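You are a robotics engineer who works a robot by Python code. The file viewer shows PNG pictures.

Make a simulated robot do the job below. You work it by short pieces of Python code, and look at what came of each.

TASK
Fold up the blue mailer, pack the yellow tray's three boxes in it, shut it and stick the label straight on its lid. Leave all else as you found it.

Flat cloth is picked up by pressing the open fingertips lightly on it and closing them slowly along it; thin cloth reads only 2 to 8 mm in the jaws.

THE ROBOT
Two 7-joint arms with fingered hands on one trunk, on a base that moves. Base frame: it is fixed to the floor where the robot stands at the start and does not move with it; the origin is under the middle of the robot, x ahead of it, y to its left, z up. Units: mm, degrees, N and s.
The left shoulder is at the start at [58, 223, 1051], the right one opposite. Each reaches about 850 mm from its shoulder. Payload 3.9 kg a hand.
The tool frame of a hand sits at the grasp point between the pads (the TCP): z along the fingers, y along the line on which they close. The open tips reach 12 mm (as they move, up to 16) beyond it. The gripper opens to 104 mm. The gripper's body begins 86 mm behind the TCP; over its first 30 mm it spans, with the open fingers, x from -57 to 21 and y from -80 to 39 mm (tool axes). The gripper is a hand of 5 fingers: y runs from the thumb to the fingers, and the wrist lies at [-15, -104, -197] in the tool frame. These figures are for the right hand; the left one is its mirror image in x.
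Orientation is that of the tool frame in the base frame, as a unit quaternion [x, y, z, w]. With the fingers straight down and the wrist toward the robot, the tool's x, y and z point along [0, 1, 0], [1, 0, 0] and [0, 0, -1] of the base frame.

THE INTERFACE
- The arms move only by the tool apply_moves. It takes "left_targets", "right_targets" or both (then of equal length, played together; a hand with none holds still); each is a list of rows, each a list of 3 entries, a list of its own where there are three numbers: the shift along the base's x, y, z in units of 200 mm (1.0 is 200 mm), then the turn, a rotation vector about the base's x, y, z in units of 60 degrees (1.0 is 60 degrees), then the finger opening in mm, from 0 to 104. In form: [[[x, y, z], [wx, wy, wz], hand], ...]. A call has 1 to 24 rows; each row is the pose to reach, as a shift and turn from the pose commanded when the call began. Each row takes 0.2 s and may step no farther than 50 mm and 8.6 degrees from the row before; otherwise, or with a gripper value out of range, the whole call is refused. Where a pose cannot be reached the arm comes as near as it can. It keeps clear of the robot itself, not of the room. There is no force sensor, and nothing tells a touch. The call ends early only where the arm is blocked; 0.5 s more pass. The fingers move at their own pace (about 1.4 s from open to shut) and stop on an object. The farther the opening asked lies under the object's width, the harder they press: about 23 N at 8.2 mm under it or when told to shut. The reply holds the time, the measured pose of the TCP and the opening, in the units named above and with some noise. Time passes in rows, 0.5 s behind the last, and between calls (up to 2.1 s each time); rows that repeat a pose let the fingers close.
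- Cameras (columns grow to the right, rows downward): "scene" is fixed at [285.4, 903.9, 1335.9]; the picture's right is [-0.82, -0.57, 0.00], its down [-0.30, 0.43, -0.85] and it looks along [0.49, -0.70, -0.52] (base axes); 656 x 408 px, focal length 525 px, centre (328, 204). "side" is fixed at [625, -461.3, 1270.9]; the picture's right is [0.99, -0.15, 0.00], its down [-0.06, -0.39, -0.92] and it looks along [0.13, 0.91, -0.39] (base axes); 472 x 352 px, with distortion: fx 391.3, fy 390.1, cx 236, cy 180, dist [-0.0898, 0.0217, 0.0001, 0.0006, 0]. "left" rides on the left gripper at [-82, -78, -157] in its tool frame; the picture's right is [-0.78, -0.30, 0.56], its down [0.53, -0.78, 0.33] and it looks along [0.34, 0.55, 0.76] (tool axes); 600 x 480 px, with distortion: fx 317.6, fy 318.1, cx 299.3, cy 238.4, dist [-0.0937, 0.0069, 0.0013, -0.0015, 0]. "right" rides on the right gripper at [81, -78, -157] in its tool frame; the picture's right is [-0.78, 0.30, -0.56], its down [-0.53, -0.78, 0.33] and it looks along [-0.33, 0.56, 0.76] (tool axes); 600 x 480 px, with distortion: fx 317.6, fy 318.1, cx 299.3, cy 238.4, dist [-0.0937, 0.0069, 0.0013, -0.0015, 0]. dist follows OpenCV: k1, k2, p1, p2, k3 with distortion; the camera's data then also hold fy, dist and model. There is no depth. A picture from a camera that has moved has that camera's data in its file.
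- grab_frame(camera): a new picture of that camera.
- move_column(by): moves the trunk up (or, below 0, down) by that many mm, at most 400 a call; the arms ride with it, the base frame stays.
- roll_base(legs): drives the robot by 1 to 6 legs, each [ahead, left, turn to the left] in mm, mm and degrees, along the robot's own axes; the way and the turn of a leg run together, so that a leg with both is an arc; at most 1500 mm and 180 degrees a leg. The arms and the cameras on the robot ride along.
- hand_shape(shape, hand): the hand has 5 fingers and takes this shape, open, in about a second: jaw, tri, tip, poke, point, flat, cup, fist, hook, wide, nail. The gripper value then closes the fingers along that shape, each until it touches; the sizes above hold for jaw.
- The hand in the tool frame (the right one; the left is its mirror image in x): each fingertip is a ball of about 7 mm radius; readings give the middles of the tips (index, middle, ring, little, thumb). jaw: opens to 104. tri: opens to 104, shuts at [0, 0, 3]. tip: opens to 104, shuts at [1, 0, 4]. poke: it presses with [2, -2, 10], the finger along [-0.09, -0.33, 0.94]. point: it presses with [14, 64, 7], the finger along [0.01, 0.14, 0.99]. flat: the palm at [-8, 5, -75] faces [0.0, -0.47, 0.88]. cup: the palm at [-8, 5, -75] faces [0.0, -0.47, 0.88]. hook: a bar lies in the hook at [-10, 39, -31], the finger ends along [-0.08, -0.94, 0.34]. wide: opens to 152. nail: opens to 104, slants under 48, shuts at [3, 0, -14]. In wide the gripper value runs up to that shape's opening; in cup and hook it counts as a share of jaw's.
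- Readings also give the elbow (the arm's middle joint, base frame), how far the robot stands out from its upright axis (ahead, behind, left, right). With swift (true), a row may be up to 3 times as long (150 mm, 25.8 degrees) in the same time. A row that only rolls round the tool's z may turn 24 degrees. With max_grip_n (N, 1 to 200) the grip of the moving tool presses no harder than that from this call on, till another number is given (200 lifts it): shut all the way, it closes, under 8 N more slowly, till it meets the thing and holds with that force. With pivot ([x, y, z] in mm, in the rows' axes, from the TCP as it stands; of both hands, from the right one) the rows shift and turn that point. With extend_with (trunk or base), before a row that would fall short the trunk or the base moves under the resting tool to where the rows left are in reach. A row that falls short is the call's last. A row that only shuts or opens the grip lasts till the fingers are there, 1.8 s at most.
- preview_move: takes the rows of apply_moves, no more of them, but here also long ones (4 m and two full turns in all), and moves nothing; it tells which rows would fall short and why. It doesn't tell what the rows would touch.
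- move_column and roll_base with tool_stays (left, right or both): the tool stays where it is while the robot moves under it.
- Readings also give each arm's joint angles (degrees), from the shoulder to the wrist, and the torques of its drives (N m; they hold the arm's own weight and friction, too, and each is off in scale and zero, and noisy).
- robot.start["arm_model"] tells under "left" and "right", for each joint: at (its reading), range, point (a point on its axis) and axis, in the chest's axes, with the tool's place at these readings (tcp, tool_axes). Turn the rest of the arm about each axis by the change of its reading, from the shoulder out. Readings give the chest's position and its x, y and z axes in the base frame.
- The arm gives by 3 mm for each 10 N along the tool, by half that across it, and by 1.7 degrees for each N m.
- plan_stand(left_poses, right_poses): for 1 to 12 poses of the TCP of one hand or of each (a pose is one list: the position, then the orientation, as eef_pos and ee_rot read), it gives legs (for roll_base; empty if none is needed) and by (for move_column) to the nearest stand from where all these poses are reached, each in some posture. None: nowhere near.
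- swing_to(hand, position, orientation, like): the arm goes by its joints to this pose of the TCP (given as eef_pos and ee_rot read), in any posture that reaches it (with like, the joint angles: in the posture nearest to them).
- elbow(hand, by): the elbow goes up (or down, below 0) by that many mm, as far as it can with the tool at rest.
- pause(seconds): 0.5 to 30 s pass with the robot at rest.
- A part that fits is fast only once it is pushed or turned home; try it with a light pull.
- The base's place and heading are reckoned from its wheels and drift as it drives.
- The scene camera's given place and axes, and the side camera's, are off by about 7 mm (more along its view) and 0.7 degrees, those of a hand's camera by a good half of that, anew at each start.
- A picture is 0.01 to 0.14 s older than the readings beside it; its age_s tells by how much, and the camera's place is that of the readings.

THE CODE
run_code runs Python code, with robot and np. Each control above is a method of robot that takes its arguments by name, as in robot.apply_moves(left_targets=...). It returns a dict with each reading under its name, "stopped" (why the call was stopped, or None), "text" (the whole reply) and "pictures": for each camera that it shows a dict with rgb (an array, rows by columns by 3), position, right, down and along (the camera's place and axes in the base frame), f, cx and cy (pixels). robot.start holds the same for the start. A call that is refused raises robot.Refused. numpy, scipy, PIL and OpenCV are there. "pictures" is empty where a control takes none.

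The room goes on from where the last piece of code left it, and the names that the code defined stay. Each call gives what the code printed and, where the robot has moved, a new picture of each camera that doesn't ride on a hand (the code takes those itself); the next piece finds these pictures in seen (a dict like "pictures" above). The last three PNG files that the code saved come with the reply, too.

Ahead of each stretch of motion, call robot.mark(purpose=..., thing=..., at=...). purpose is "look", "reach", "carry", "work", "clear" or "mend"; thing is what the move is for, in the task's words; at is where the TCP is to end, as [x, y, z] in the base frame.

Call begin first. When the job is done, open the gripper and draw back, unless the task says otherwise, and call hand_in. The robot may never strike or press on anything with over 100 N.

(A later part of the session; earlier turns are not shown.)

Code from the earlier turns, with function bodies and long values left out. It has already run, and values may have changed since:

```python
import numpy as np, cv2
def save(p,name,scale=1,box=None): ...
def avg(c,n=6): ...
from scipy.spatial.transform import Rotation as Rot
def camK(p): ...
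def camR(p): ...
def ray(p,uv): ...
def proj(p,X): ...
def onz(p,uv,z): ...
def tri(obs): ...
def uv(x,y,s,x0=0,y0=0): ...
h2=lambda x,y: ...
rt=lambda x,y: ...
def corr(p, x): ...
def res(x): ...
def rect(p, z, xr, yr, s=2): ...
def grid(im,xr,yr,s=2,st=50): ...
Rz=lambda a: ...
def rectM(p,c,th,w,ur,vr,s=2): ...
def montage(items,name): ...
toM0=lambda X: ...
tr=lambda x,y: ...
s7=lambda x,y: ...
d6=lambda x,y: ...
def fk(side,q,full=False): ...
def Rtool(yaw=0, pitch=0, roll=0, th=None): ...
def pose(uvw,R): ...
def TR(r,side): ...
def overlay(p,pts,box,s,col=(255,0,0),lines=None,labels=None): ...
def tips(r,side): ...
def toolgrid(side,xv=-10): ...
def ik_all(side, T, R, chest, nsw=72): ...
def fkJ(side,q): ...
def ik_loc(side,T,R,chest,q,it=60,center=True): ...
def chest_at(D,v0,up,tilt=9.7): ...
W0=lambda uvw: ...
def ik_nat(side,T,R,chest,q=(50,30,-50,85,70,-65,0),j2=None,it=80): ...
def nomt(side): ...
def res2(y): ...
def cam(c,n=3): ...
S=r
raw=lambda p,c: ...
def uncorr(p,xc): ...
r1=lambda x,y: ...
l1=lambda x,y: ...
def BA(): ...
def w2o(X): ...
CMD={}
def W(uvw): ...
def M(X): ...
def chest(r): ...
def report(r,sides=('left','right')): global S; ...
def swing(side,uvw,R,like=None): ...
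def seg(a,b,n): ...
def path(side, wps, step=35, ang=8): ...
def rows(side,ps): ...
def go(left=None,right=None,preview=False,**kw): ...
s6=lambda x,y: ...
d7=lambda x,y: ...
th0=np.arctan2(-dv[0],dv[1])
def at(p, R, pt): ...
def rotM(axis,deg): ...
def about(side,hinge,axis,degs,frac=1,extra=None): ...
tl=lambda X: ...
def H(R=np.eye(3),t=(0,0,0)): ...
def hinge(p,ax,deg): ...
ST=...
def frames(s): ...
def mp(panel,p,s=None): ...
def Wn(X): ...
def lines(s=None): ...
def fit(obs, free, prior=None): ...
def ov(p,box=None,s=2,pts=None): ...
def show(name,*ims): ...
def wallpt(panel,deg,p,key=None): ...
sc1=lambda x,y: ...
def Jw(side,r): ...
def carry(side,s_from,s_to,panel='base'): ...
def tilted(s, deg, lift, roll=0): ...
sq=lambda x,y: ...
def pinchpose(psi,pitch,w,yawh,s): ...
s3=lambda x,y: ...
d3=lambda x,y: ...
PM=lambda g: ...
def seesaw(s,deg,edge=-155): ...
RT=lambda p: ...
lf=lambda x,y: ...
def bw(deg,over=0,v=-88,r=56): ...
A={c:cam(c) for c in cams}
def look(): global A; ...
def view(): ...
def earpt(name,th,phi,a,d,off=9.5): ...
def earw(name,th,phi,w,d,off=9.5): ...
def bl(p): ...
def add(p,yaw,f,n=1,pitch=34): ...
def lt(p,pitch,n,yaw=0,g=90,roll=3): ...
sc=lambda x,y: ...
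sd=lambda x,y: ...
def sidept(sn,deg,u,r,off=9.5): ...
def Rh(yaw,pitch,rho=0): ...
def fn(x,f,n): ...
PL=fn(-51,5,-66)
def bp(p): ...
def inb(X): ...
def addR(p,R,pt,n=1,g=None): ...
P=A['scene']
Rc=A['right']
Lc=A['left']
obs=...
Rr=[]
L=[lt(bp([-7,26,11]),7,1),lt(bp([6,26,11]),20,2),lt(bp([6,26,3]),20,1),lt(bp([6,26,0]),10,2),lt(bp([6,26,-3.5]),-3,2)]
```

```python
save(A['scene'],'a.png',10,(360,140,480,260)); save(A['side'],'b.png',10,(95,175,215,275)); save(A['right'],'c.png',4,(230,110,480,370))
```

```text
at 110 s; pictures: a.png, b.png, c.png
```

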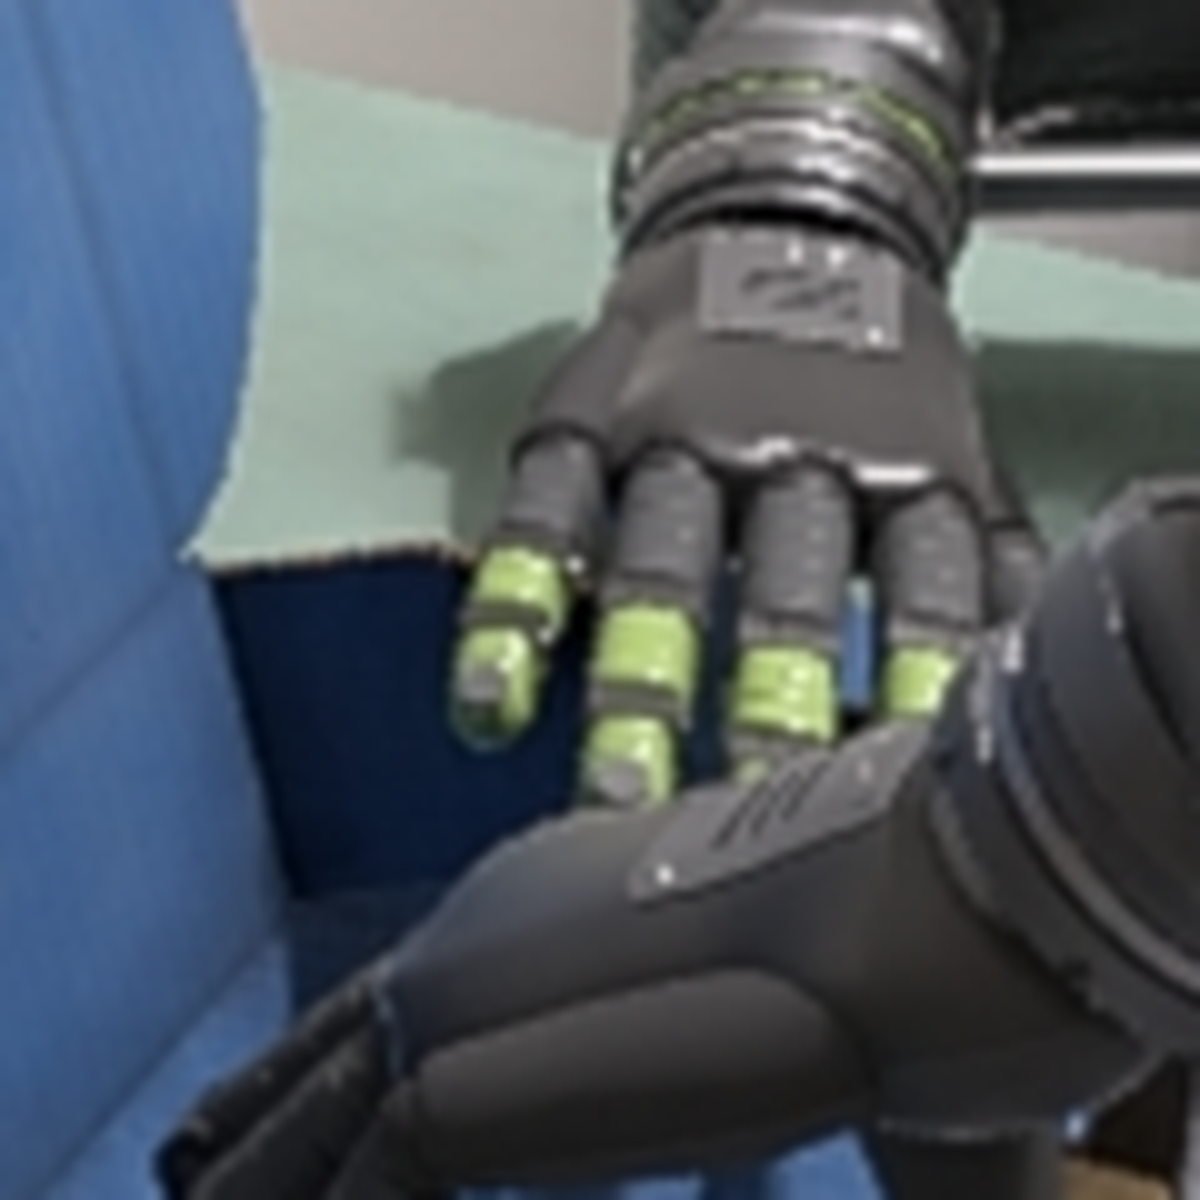

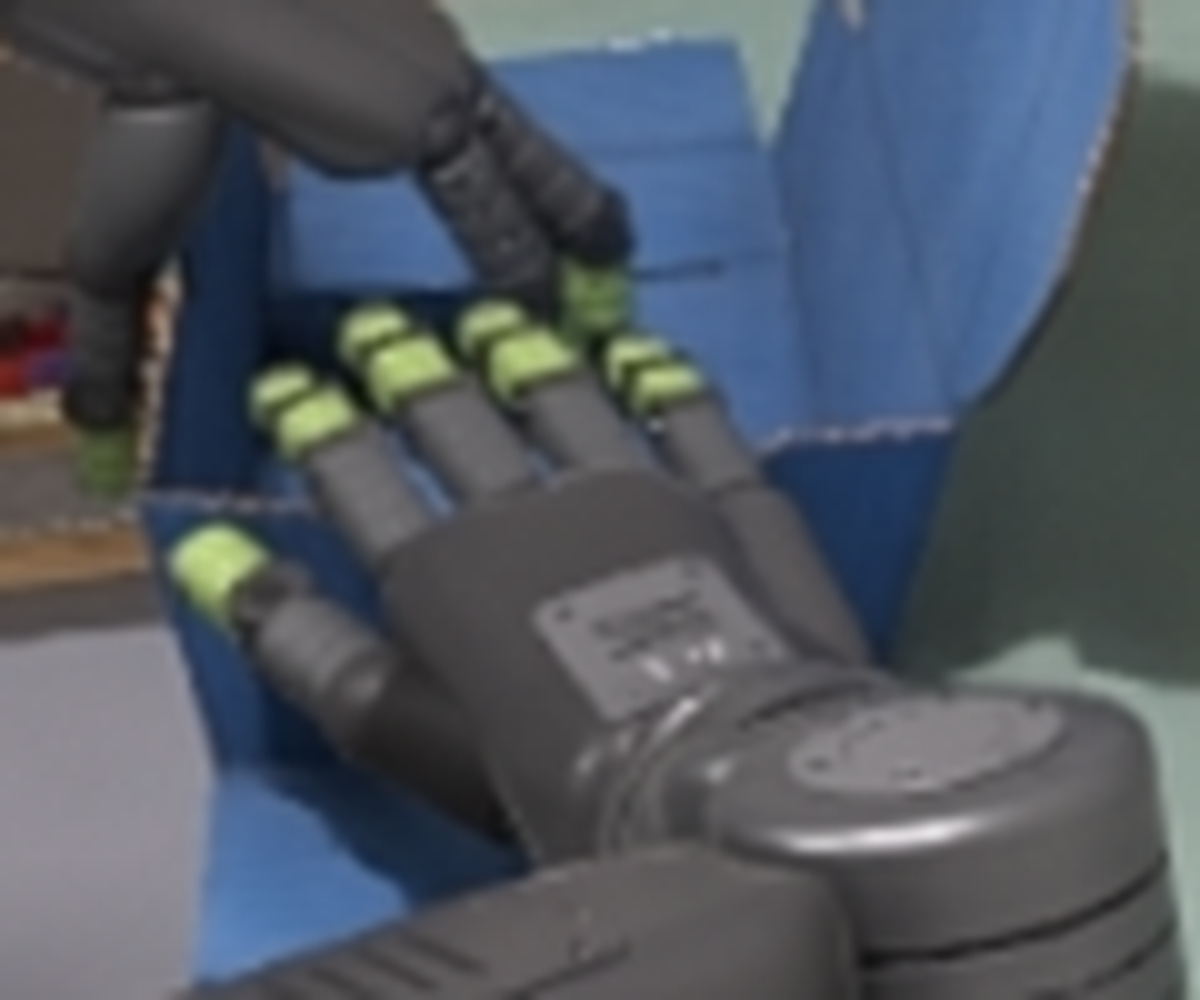

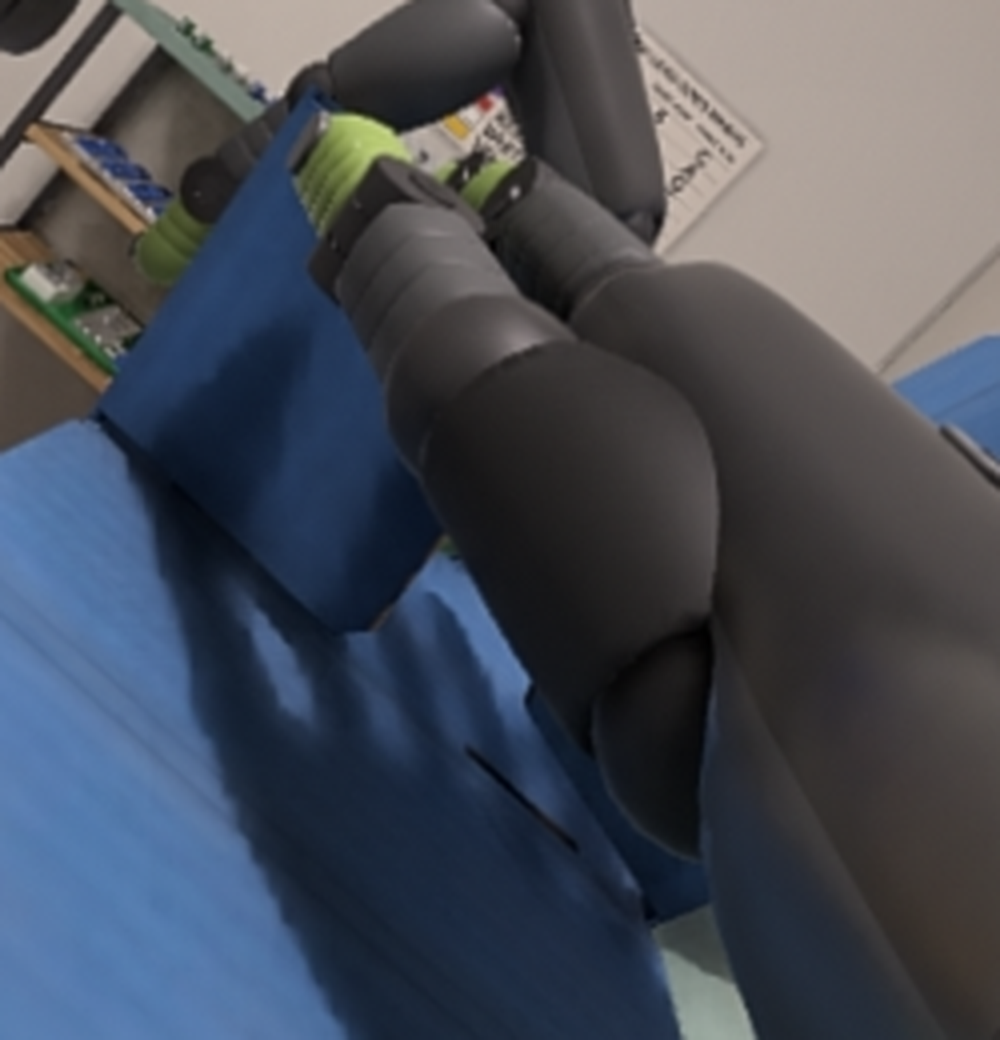

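```python
Sd=A['side'];P=A['scene']
fit([(P,np.array(uv(195,552,10,360,140)),'back',(135.5,-97)),(Sd,np.array(uv(960,412,10,95,175)),'back',(135.5,-97)),(Sd,np.array(uv(140,495,10,95,175)),'front',(-134,-104.5)),(A['left'],np.array(uv(866,250,1.6,0,0)),'front',(-134,-104.5))],['back','front'])
print(inb(earpt('earRB',ST['back'],72,61.5,38,0)))
Rr=[]
addR([27,-112,52],Rh(108,37,6),PL,2); addR([19,-112,46.5],Rh(108,37,10),PL,2); addR([19,-112,43.5],Rh(108,37,6),PL,2)
robot.mark(purpose='work',thing='blue mailer',at=W(Rr[-1][0]).tolist())
go(right=Rr)
ST.update(back=86)
look(); print(S['right_fingertips'])
```

```text
{'back': 72.5, 'front': 86.3} res [[-1.1, 2.0], [-1.0, -1.5], [-0.2, -0.6], [-2.3, 2.0]]
[[  51.98 -116.24   69.51]]
[[-50.0, -77.0, 71.0], [-32.0, -60.0, 69.0], [-8.0, -62.0, 65.0], [20.0, -80.0, 59.0], [-63.0, -132.0, 67.0]]
[[-57.0, -77.0, 69.0], [-39.0, -60.0, 66.0], [-15.0, -62.0, 61.0], [13.0, -79.0, 53.0], [-70.0, -132.0, 67.0]]
[[-58.0, -77.0, 62.0], [-40.0, -60.0, 60.0], [-16.0, -62.0, 57.0], [12.0, -80.0, 51.0], [-71.0, -132.0, 58.0]]
left tcp [-160.61   35.59   11.81] err [ 1.89 -0.19  8.96] 2.2deg g 88.6 q [  12.    5.  -48.  130.  -19. -108.   39.] tq [2.28, -1.16, 0.16, 0.48, 1.01, -1.43, -0.3]
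   tips [[-107.4, 30.7, 6.7], [-107.1, 47.9, 8.5], [-116.3, 62.9, 11.7], [-114.7, 77.7, 27.2], [-212.9, 35.6, 10.0]]
right tcp [-153.8  -114.94  -11.19] err [ 0.57 -1.22  5.63] 2.1deg g 96.0 q [ 29.  42. -42.  88. 123. -80. -89.] tq [8.73, 6.44, 3.24, 2.94, -0.57, 1.11, 0.61]
   tips [[-178.8, -59.1, 69.0], [-161.0, -41.1, 67.3], [-137.0, -43.2, 65.7], [-109.3, -60.1, 57.1], [-191.4, -110.6, 62.8]]
  >> right joints allow a turn about the tool's z of: [70.0, -110.0]
[[11.8, 96.8, -25.9], [-10.8, 105.8, -18.7], [-33.0, 98.2, -24.5], [-54.6, 74.3, -34.0], [39.4, 56.2, -46.9]]
at 112 s; pictures: scene, side, a.png, b.png
```

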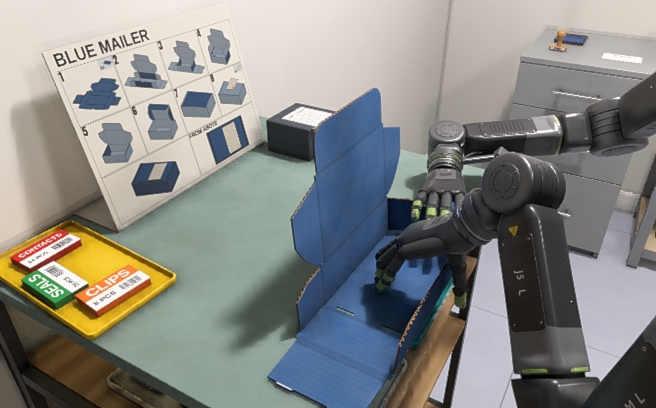

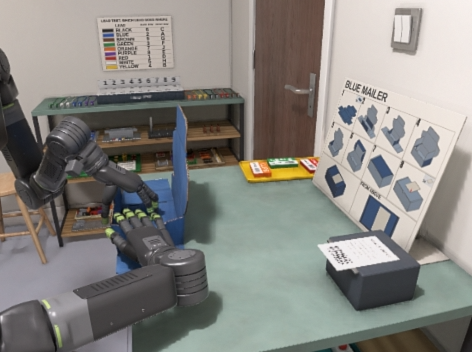

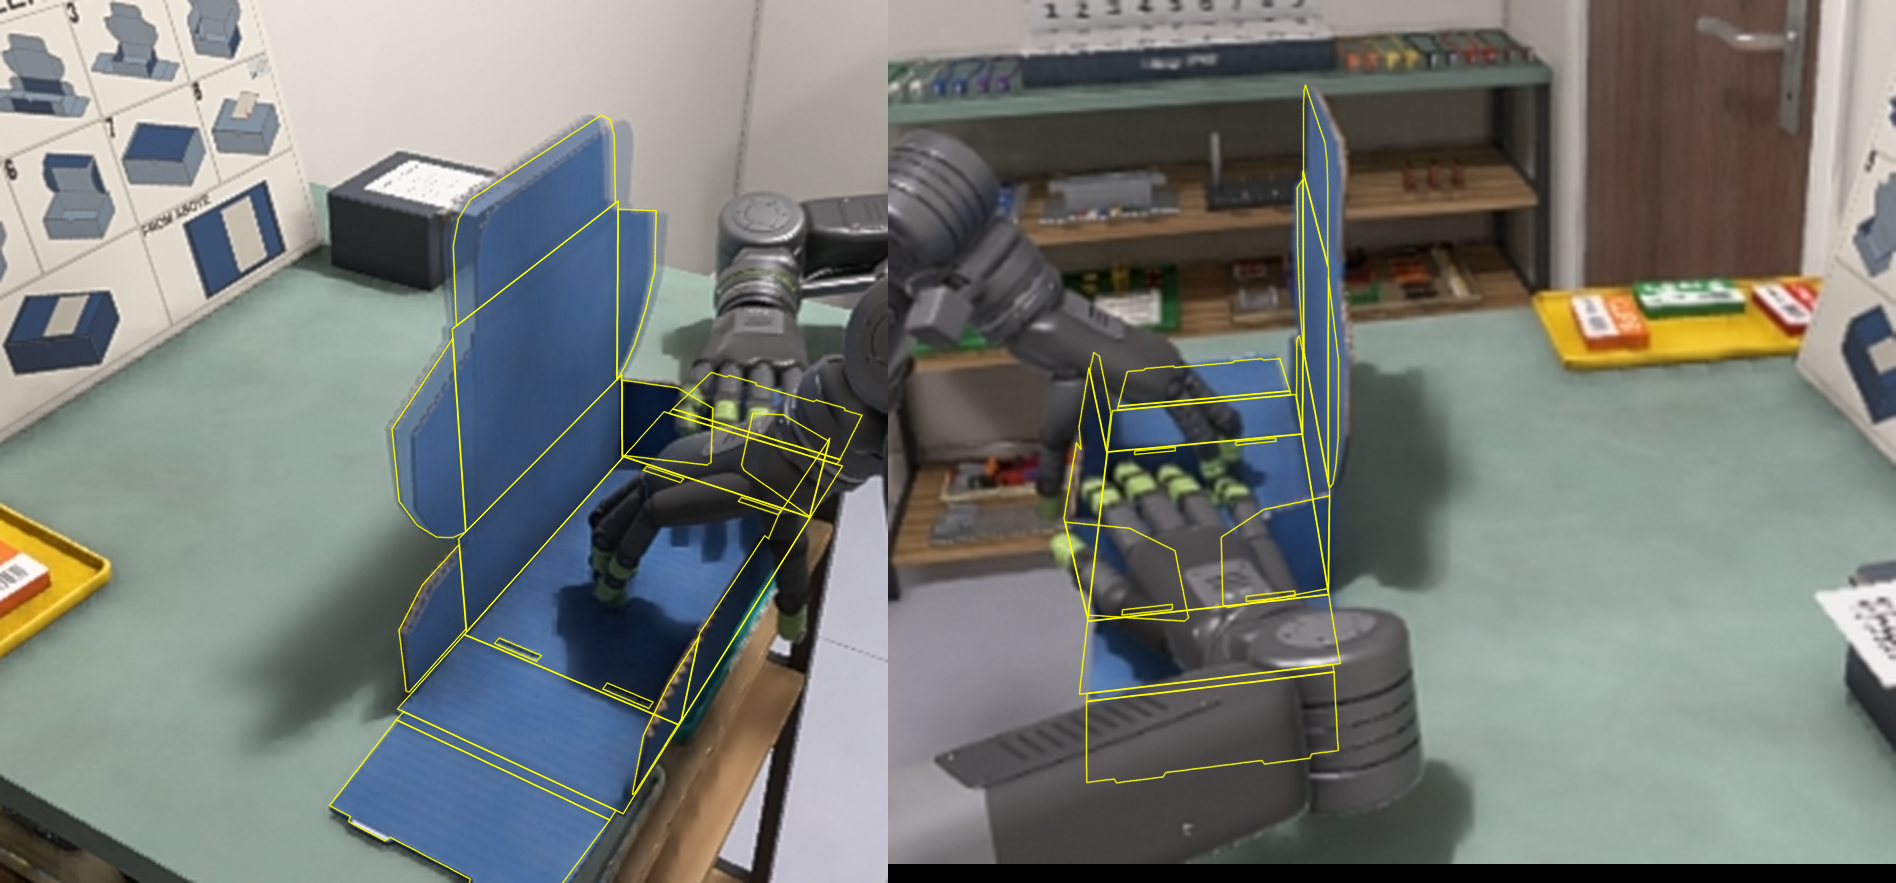

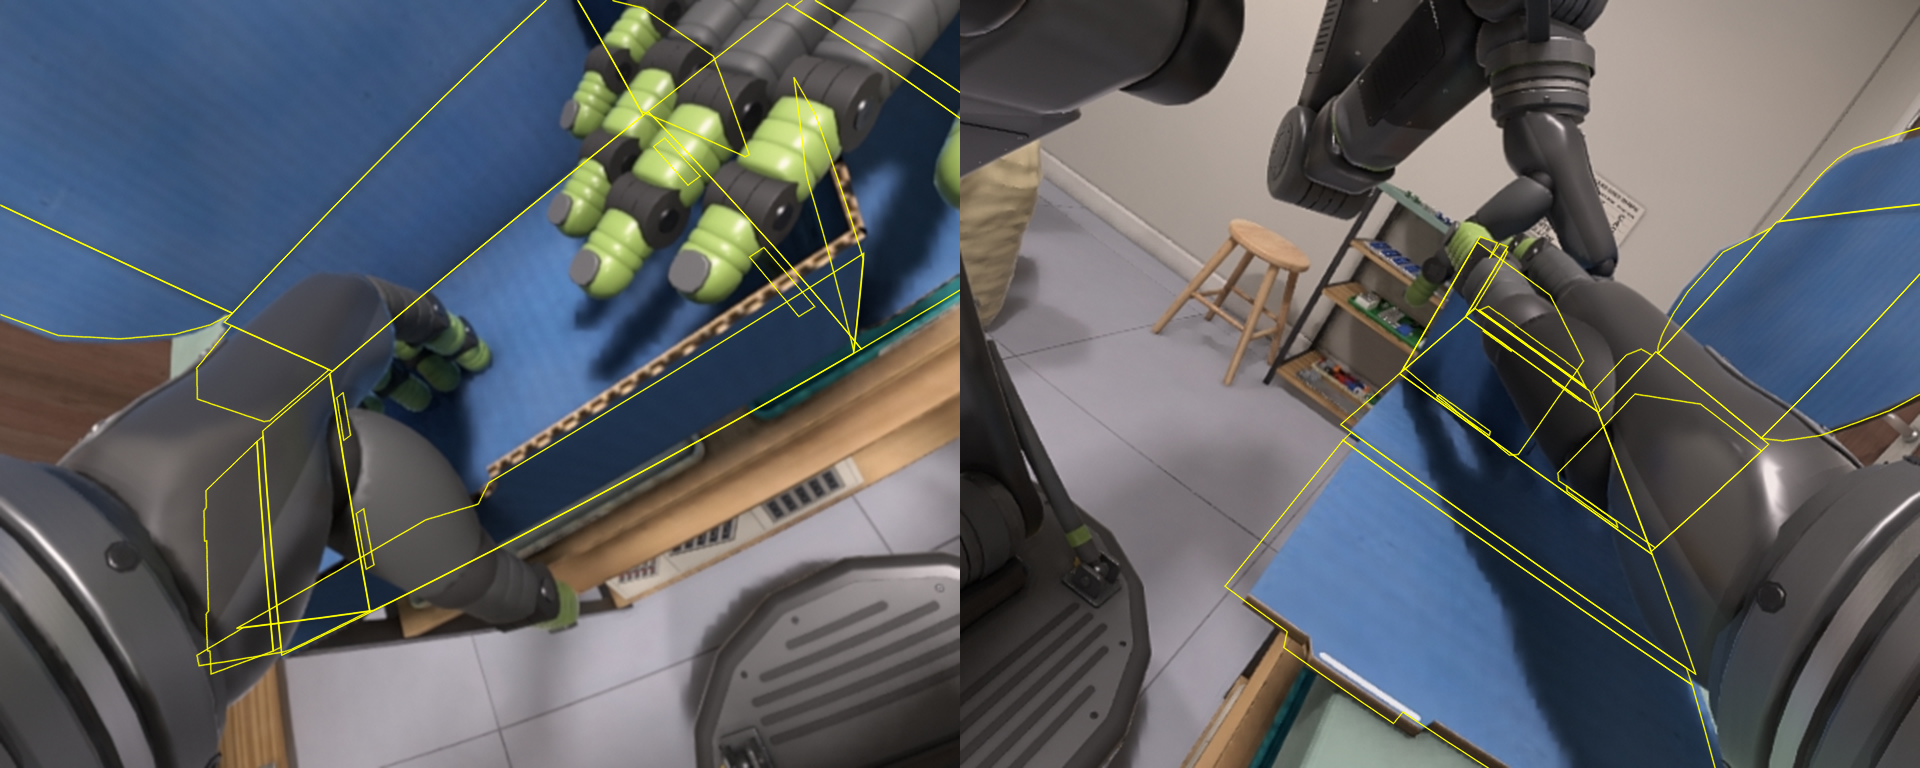

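```python
def wrench(side):
    T,R=TR(S,side); e=Rz(th0).T@Rot.from_matrix(R@CMD[side][1].T).as_rotvec(degrees=True); d=Rz(th0).T@(T-CMD[side][0])
    z=Rz(th0).T@R[:,2]; F=z*(d@z)/.3+(d-z*(d@z))/.15
    print(side,'rot',e.round(2),'M',(e/1.7).round(2),'F',F.round(1))
wrench('right'); wrench('left')
look()
save(A['scene'],'c.png',8,(340,150,490,300))
```

```text
right rot [ 1.21 -1.72  0.23] M [ 0.71 -1.01  0.14] F [-0.5  1.8 23.6]
left rot [-0.04 -2.16  0.08] M [-0.03 -1.27  0.05] F [12.2  0.3 29.8]
at 112 s; pictures: a.png, b.png, c.png
```

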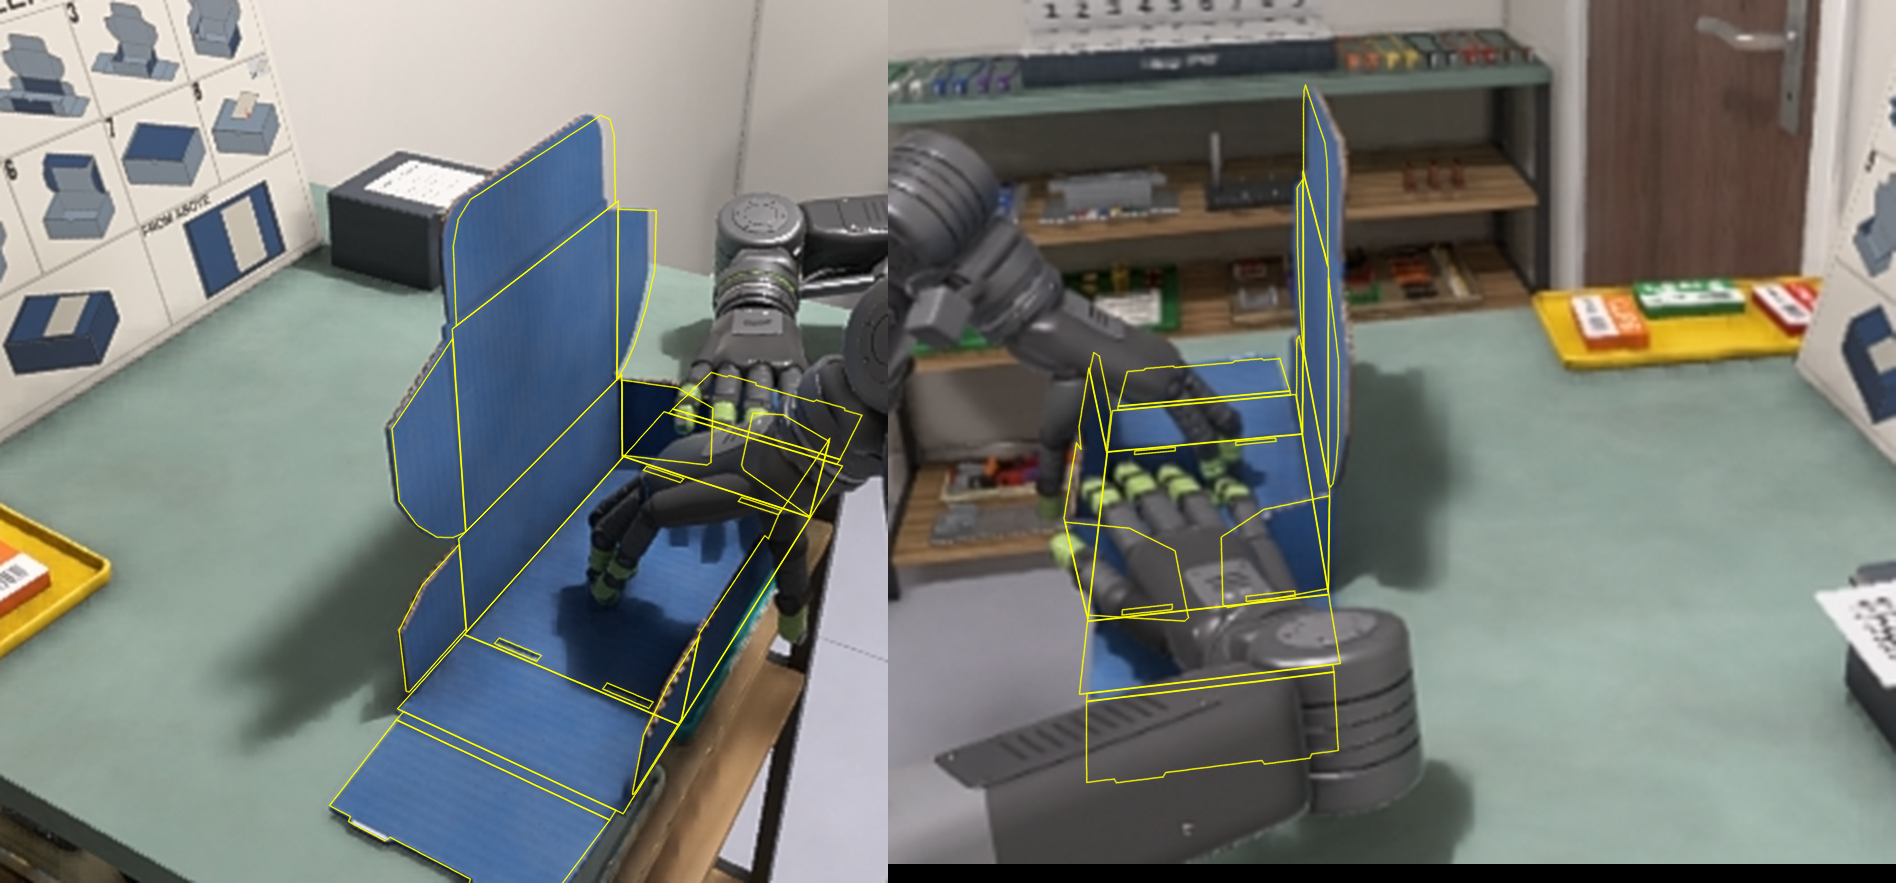

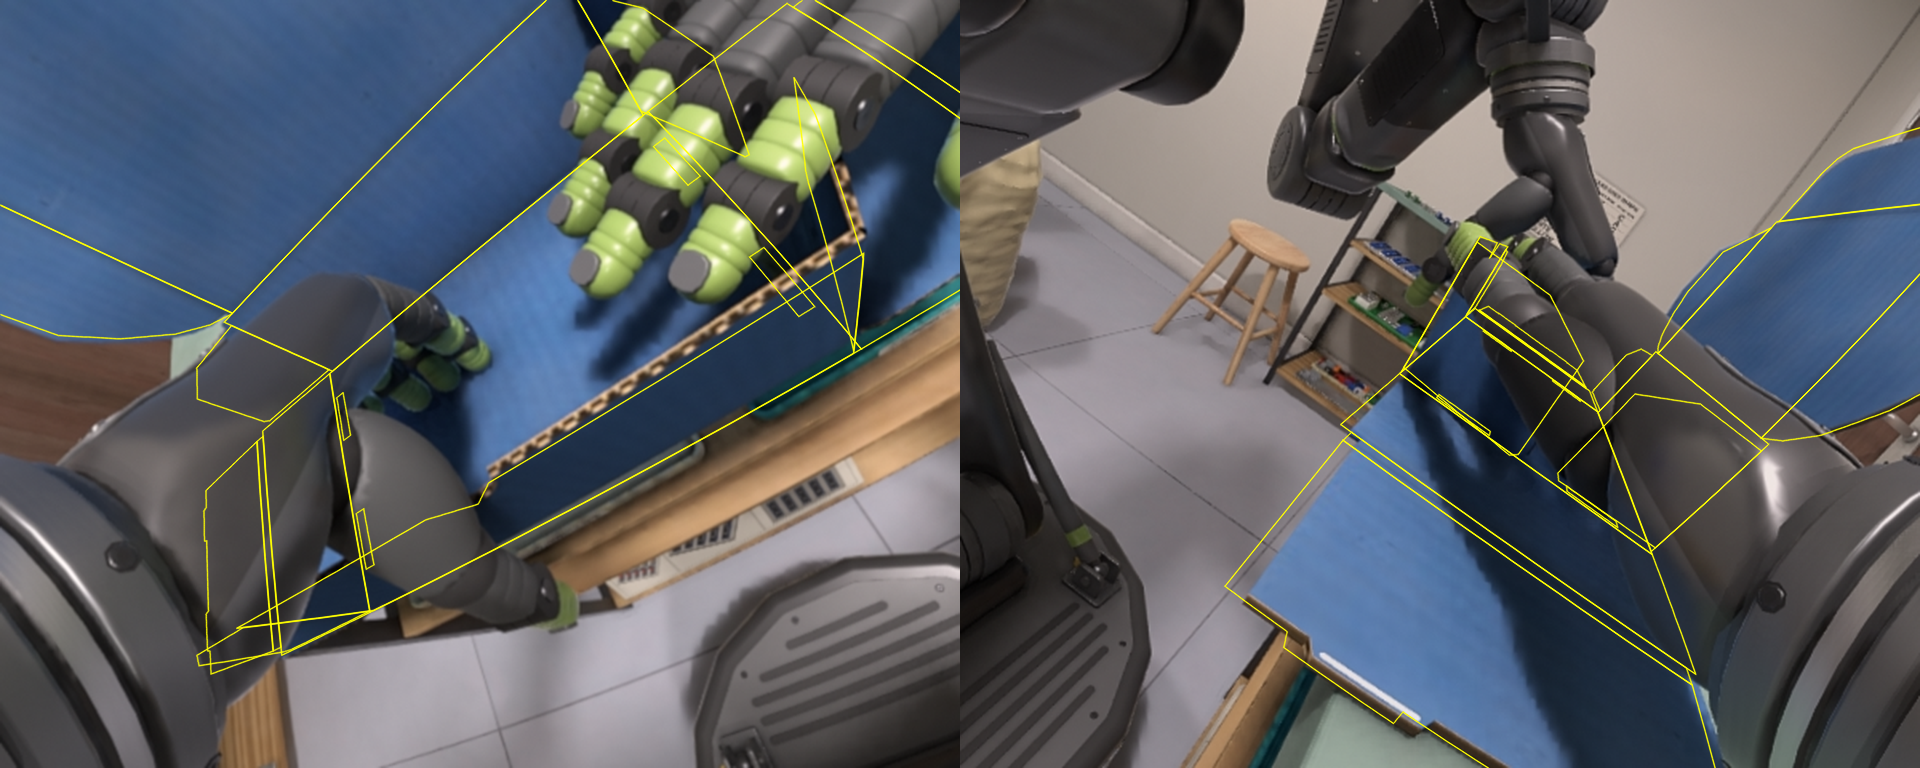

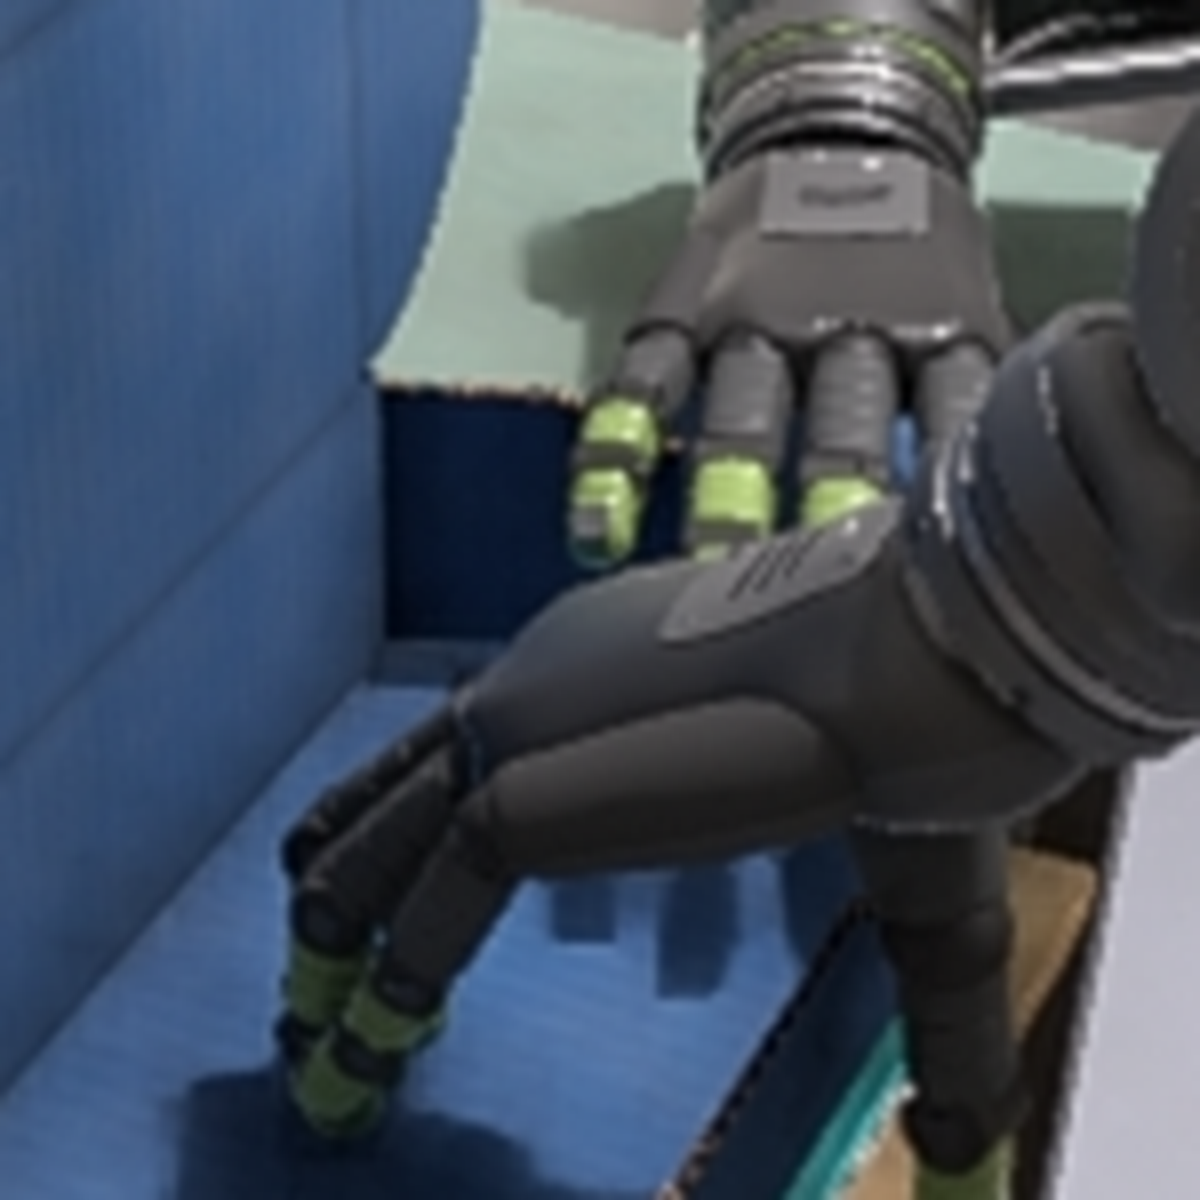

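```python
Rr=[]
addR([20,-108,45],Rh(108,36,10),PL,1); addR([21.5,-89,45],Rh(108,32,10),PL,3); addR([21.5,-89,44],Rh(108,32,6),PL,2)
robot.mark(purpose='work',thing='blue mailer',at=W(Rr[-1][0]).tolist())
go(right=Rr)
ST.update(back=84,earRB=104,front=86)
wrench('right'); print(S['right_fingertips'])
look(); save(A['scene'],'c.png',8,(340,150,490,300))
```

```text
[[-56.0, -73.0, 67.0], [-38.0, -56.0, 63.0], [-15.0, -58.0, 58.0], [14.0, -75.0, 51.0], [-69.0, -128.0, 66.0]]
[[-55.0, -54.0, 63.0], [-38.0, -37.0, 58.0], [-14.0, -39.0, 54.0], [15.0, -56.0, 49.0], [-67.0, -109.0, 65.0]]
[[-56.0, -54.0, 57.0], [-39.0, -37.0, 55.0], [-15.0, -39.0, 52.0], [14.0, -56.0, 48.0], [-68.0, -109.0, 58.0]]
left tcp [-161.     36.83   12.31] err [1.5  1.05 9.46] 2.3deg g 91.7 q [  12.    5.  -48.  130.  -19. -108.   39.] tq [2.33, -0.91, 0.44, -0.45, 1.15, -1.33, -0.26]
   tips [[-109.3, 31.1, 7.1], [-107.6, 47.9, 8.2], [-109.2, 63.8, 13.3], [-111.8, 78.1, 29.1], [-213.9, 36.9, 10.6]]
right tcp [-150.1   -96.28   -8.09] err [-0.65 -0.06  7.56] 2.1deg g 96.0 q [ 31.  40. -44.  90. 118. -78. -84.] tq [7.01, 6.02, 1.52, 1.16, -1.65, 1.42, 0.38]
   tips [[-177.5, -34.6, 66.9], [-159.9, -16.6, 64.1], [-135.9, -18.6, 63.2], [-107.9, -36.2, 58.1], [-192.1, -88.0, 67.1]]
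  >> right joints allow a turn about the tool's z of: [210.0, -120.0]
right rot [ 1.44 -1.43  0.54] M [ 0.85 -0.84  0.32] F [-9.1  9.8 33.1]
[[11.8, 96.8, -25.9], [-10.8, 105.8, -18.7], [-33.0, 98.2, -24.5], [-54.2, 74.7, -35.4], [42.6, 57.1, -49.1]]
at 114 s; pictures: scene, side, a.png, b.png, c.png
```

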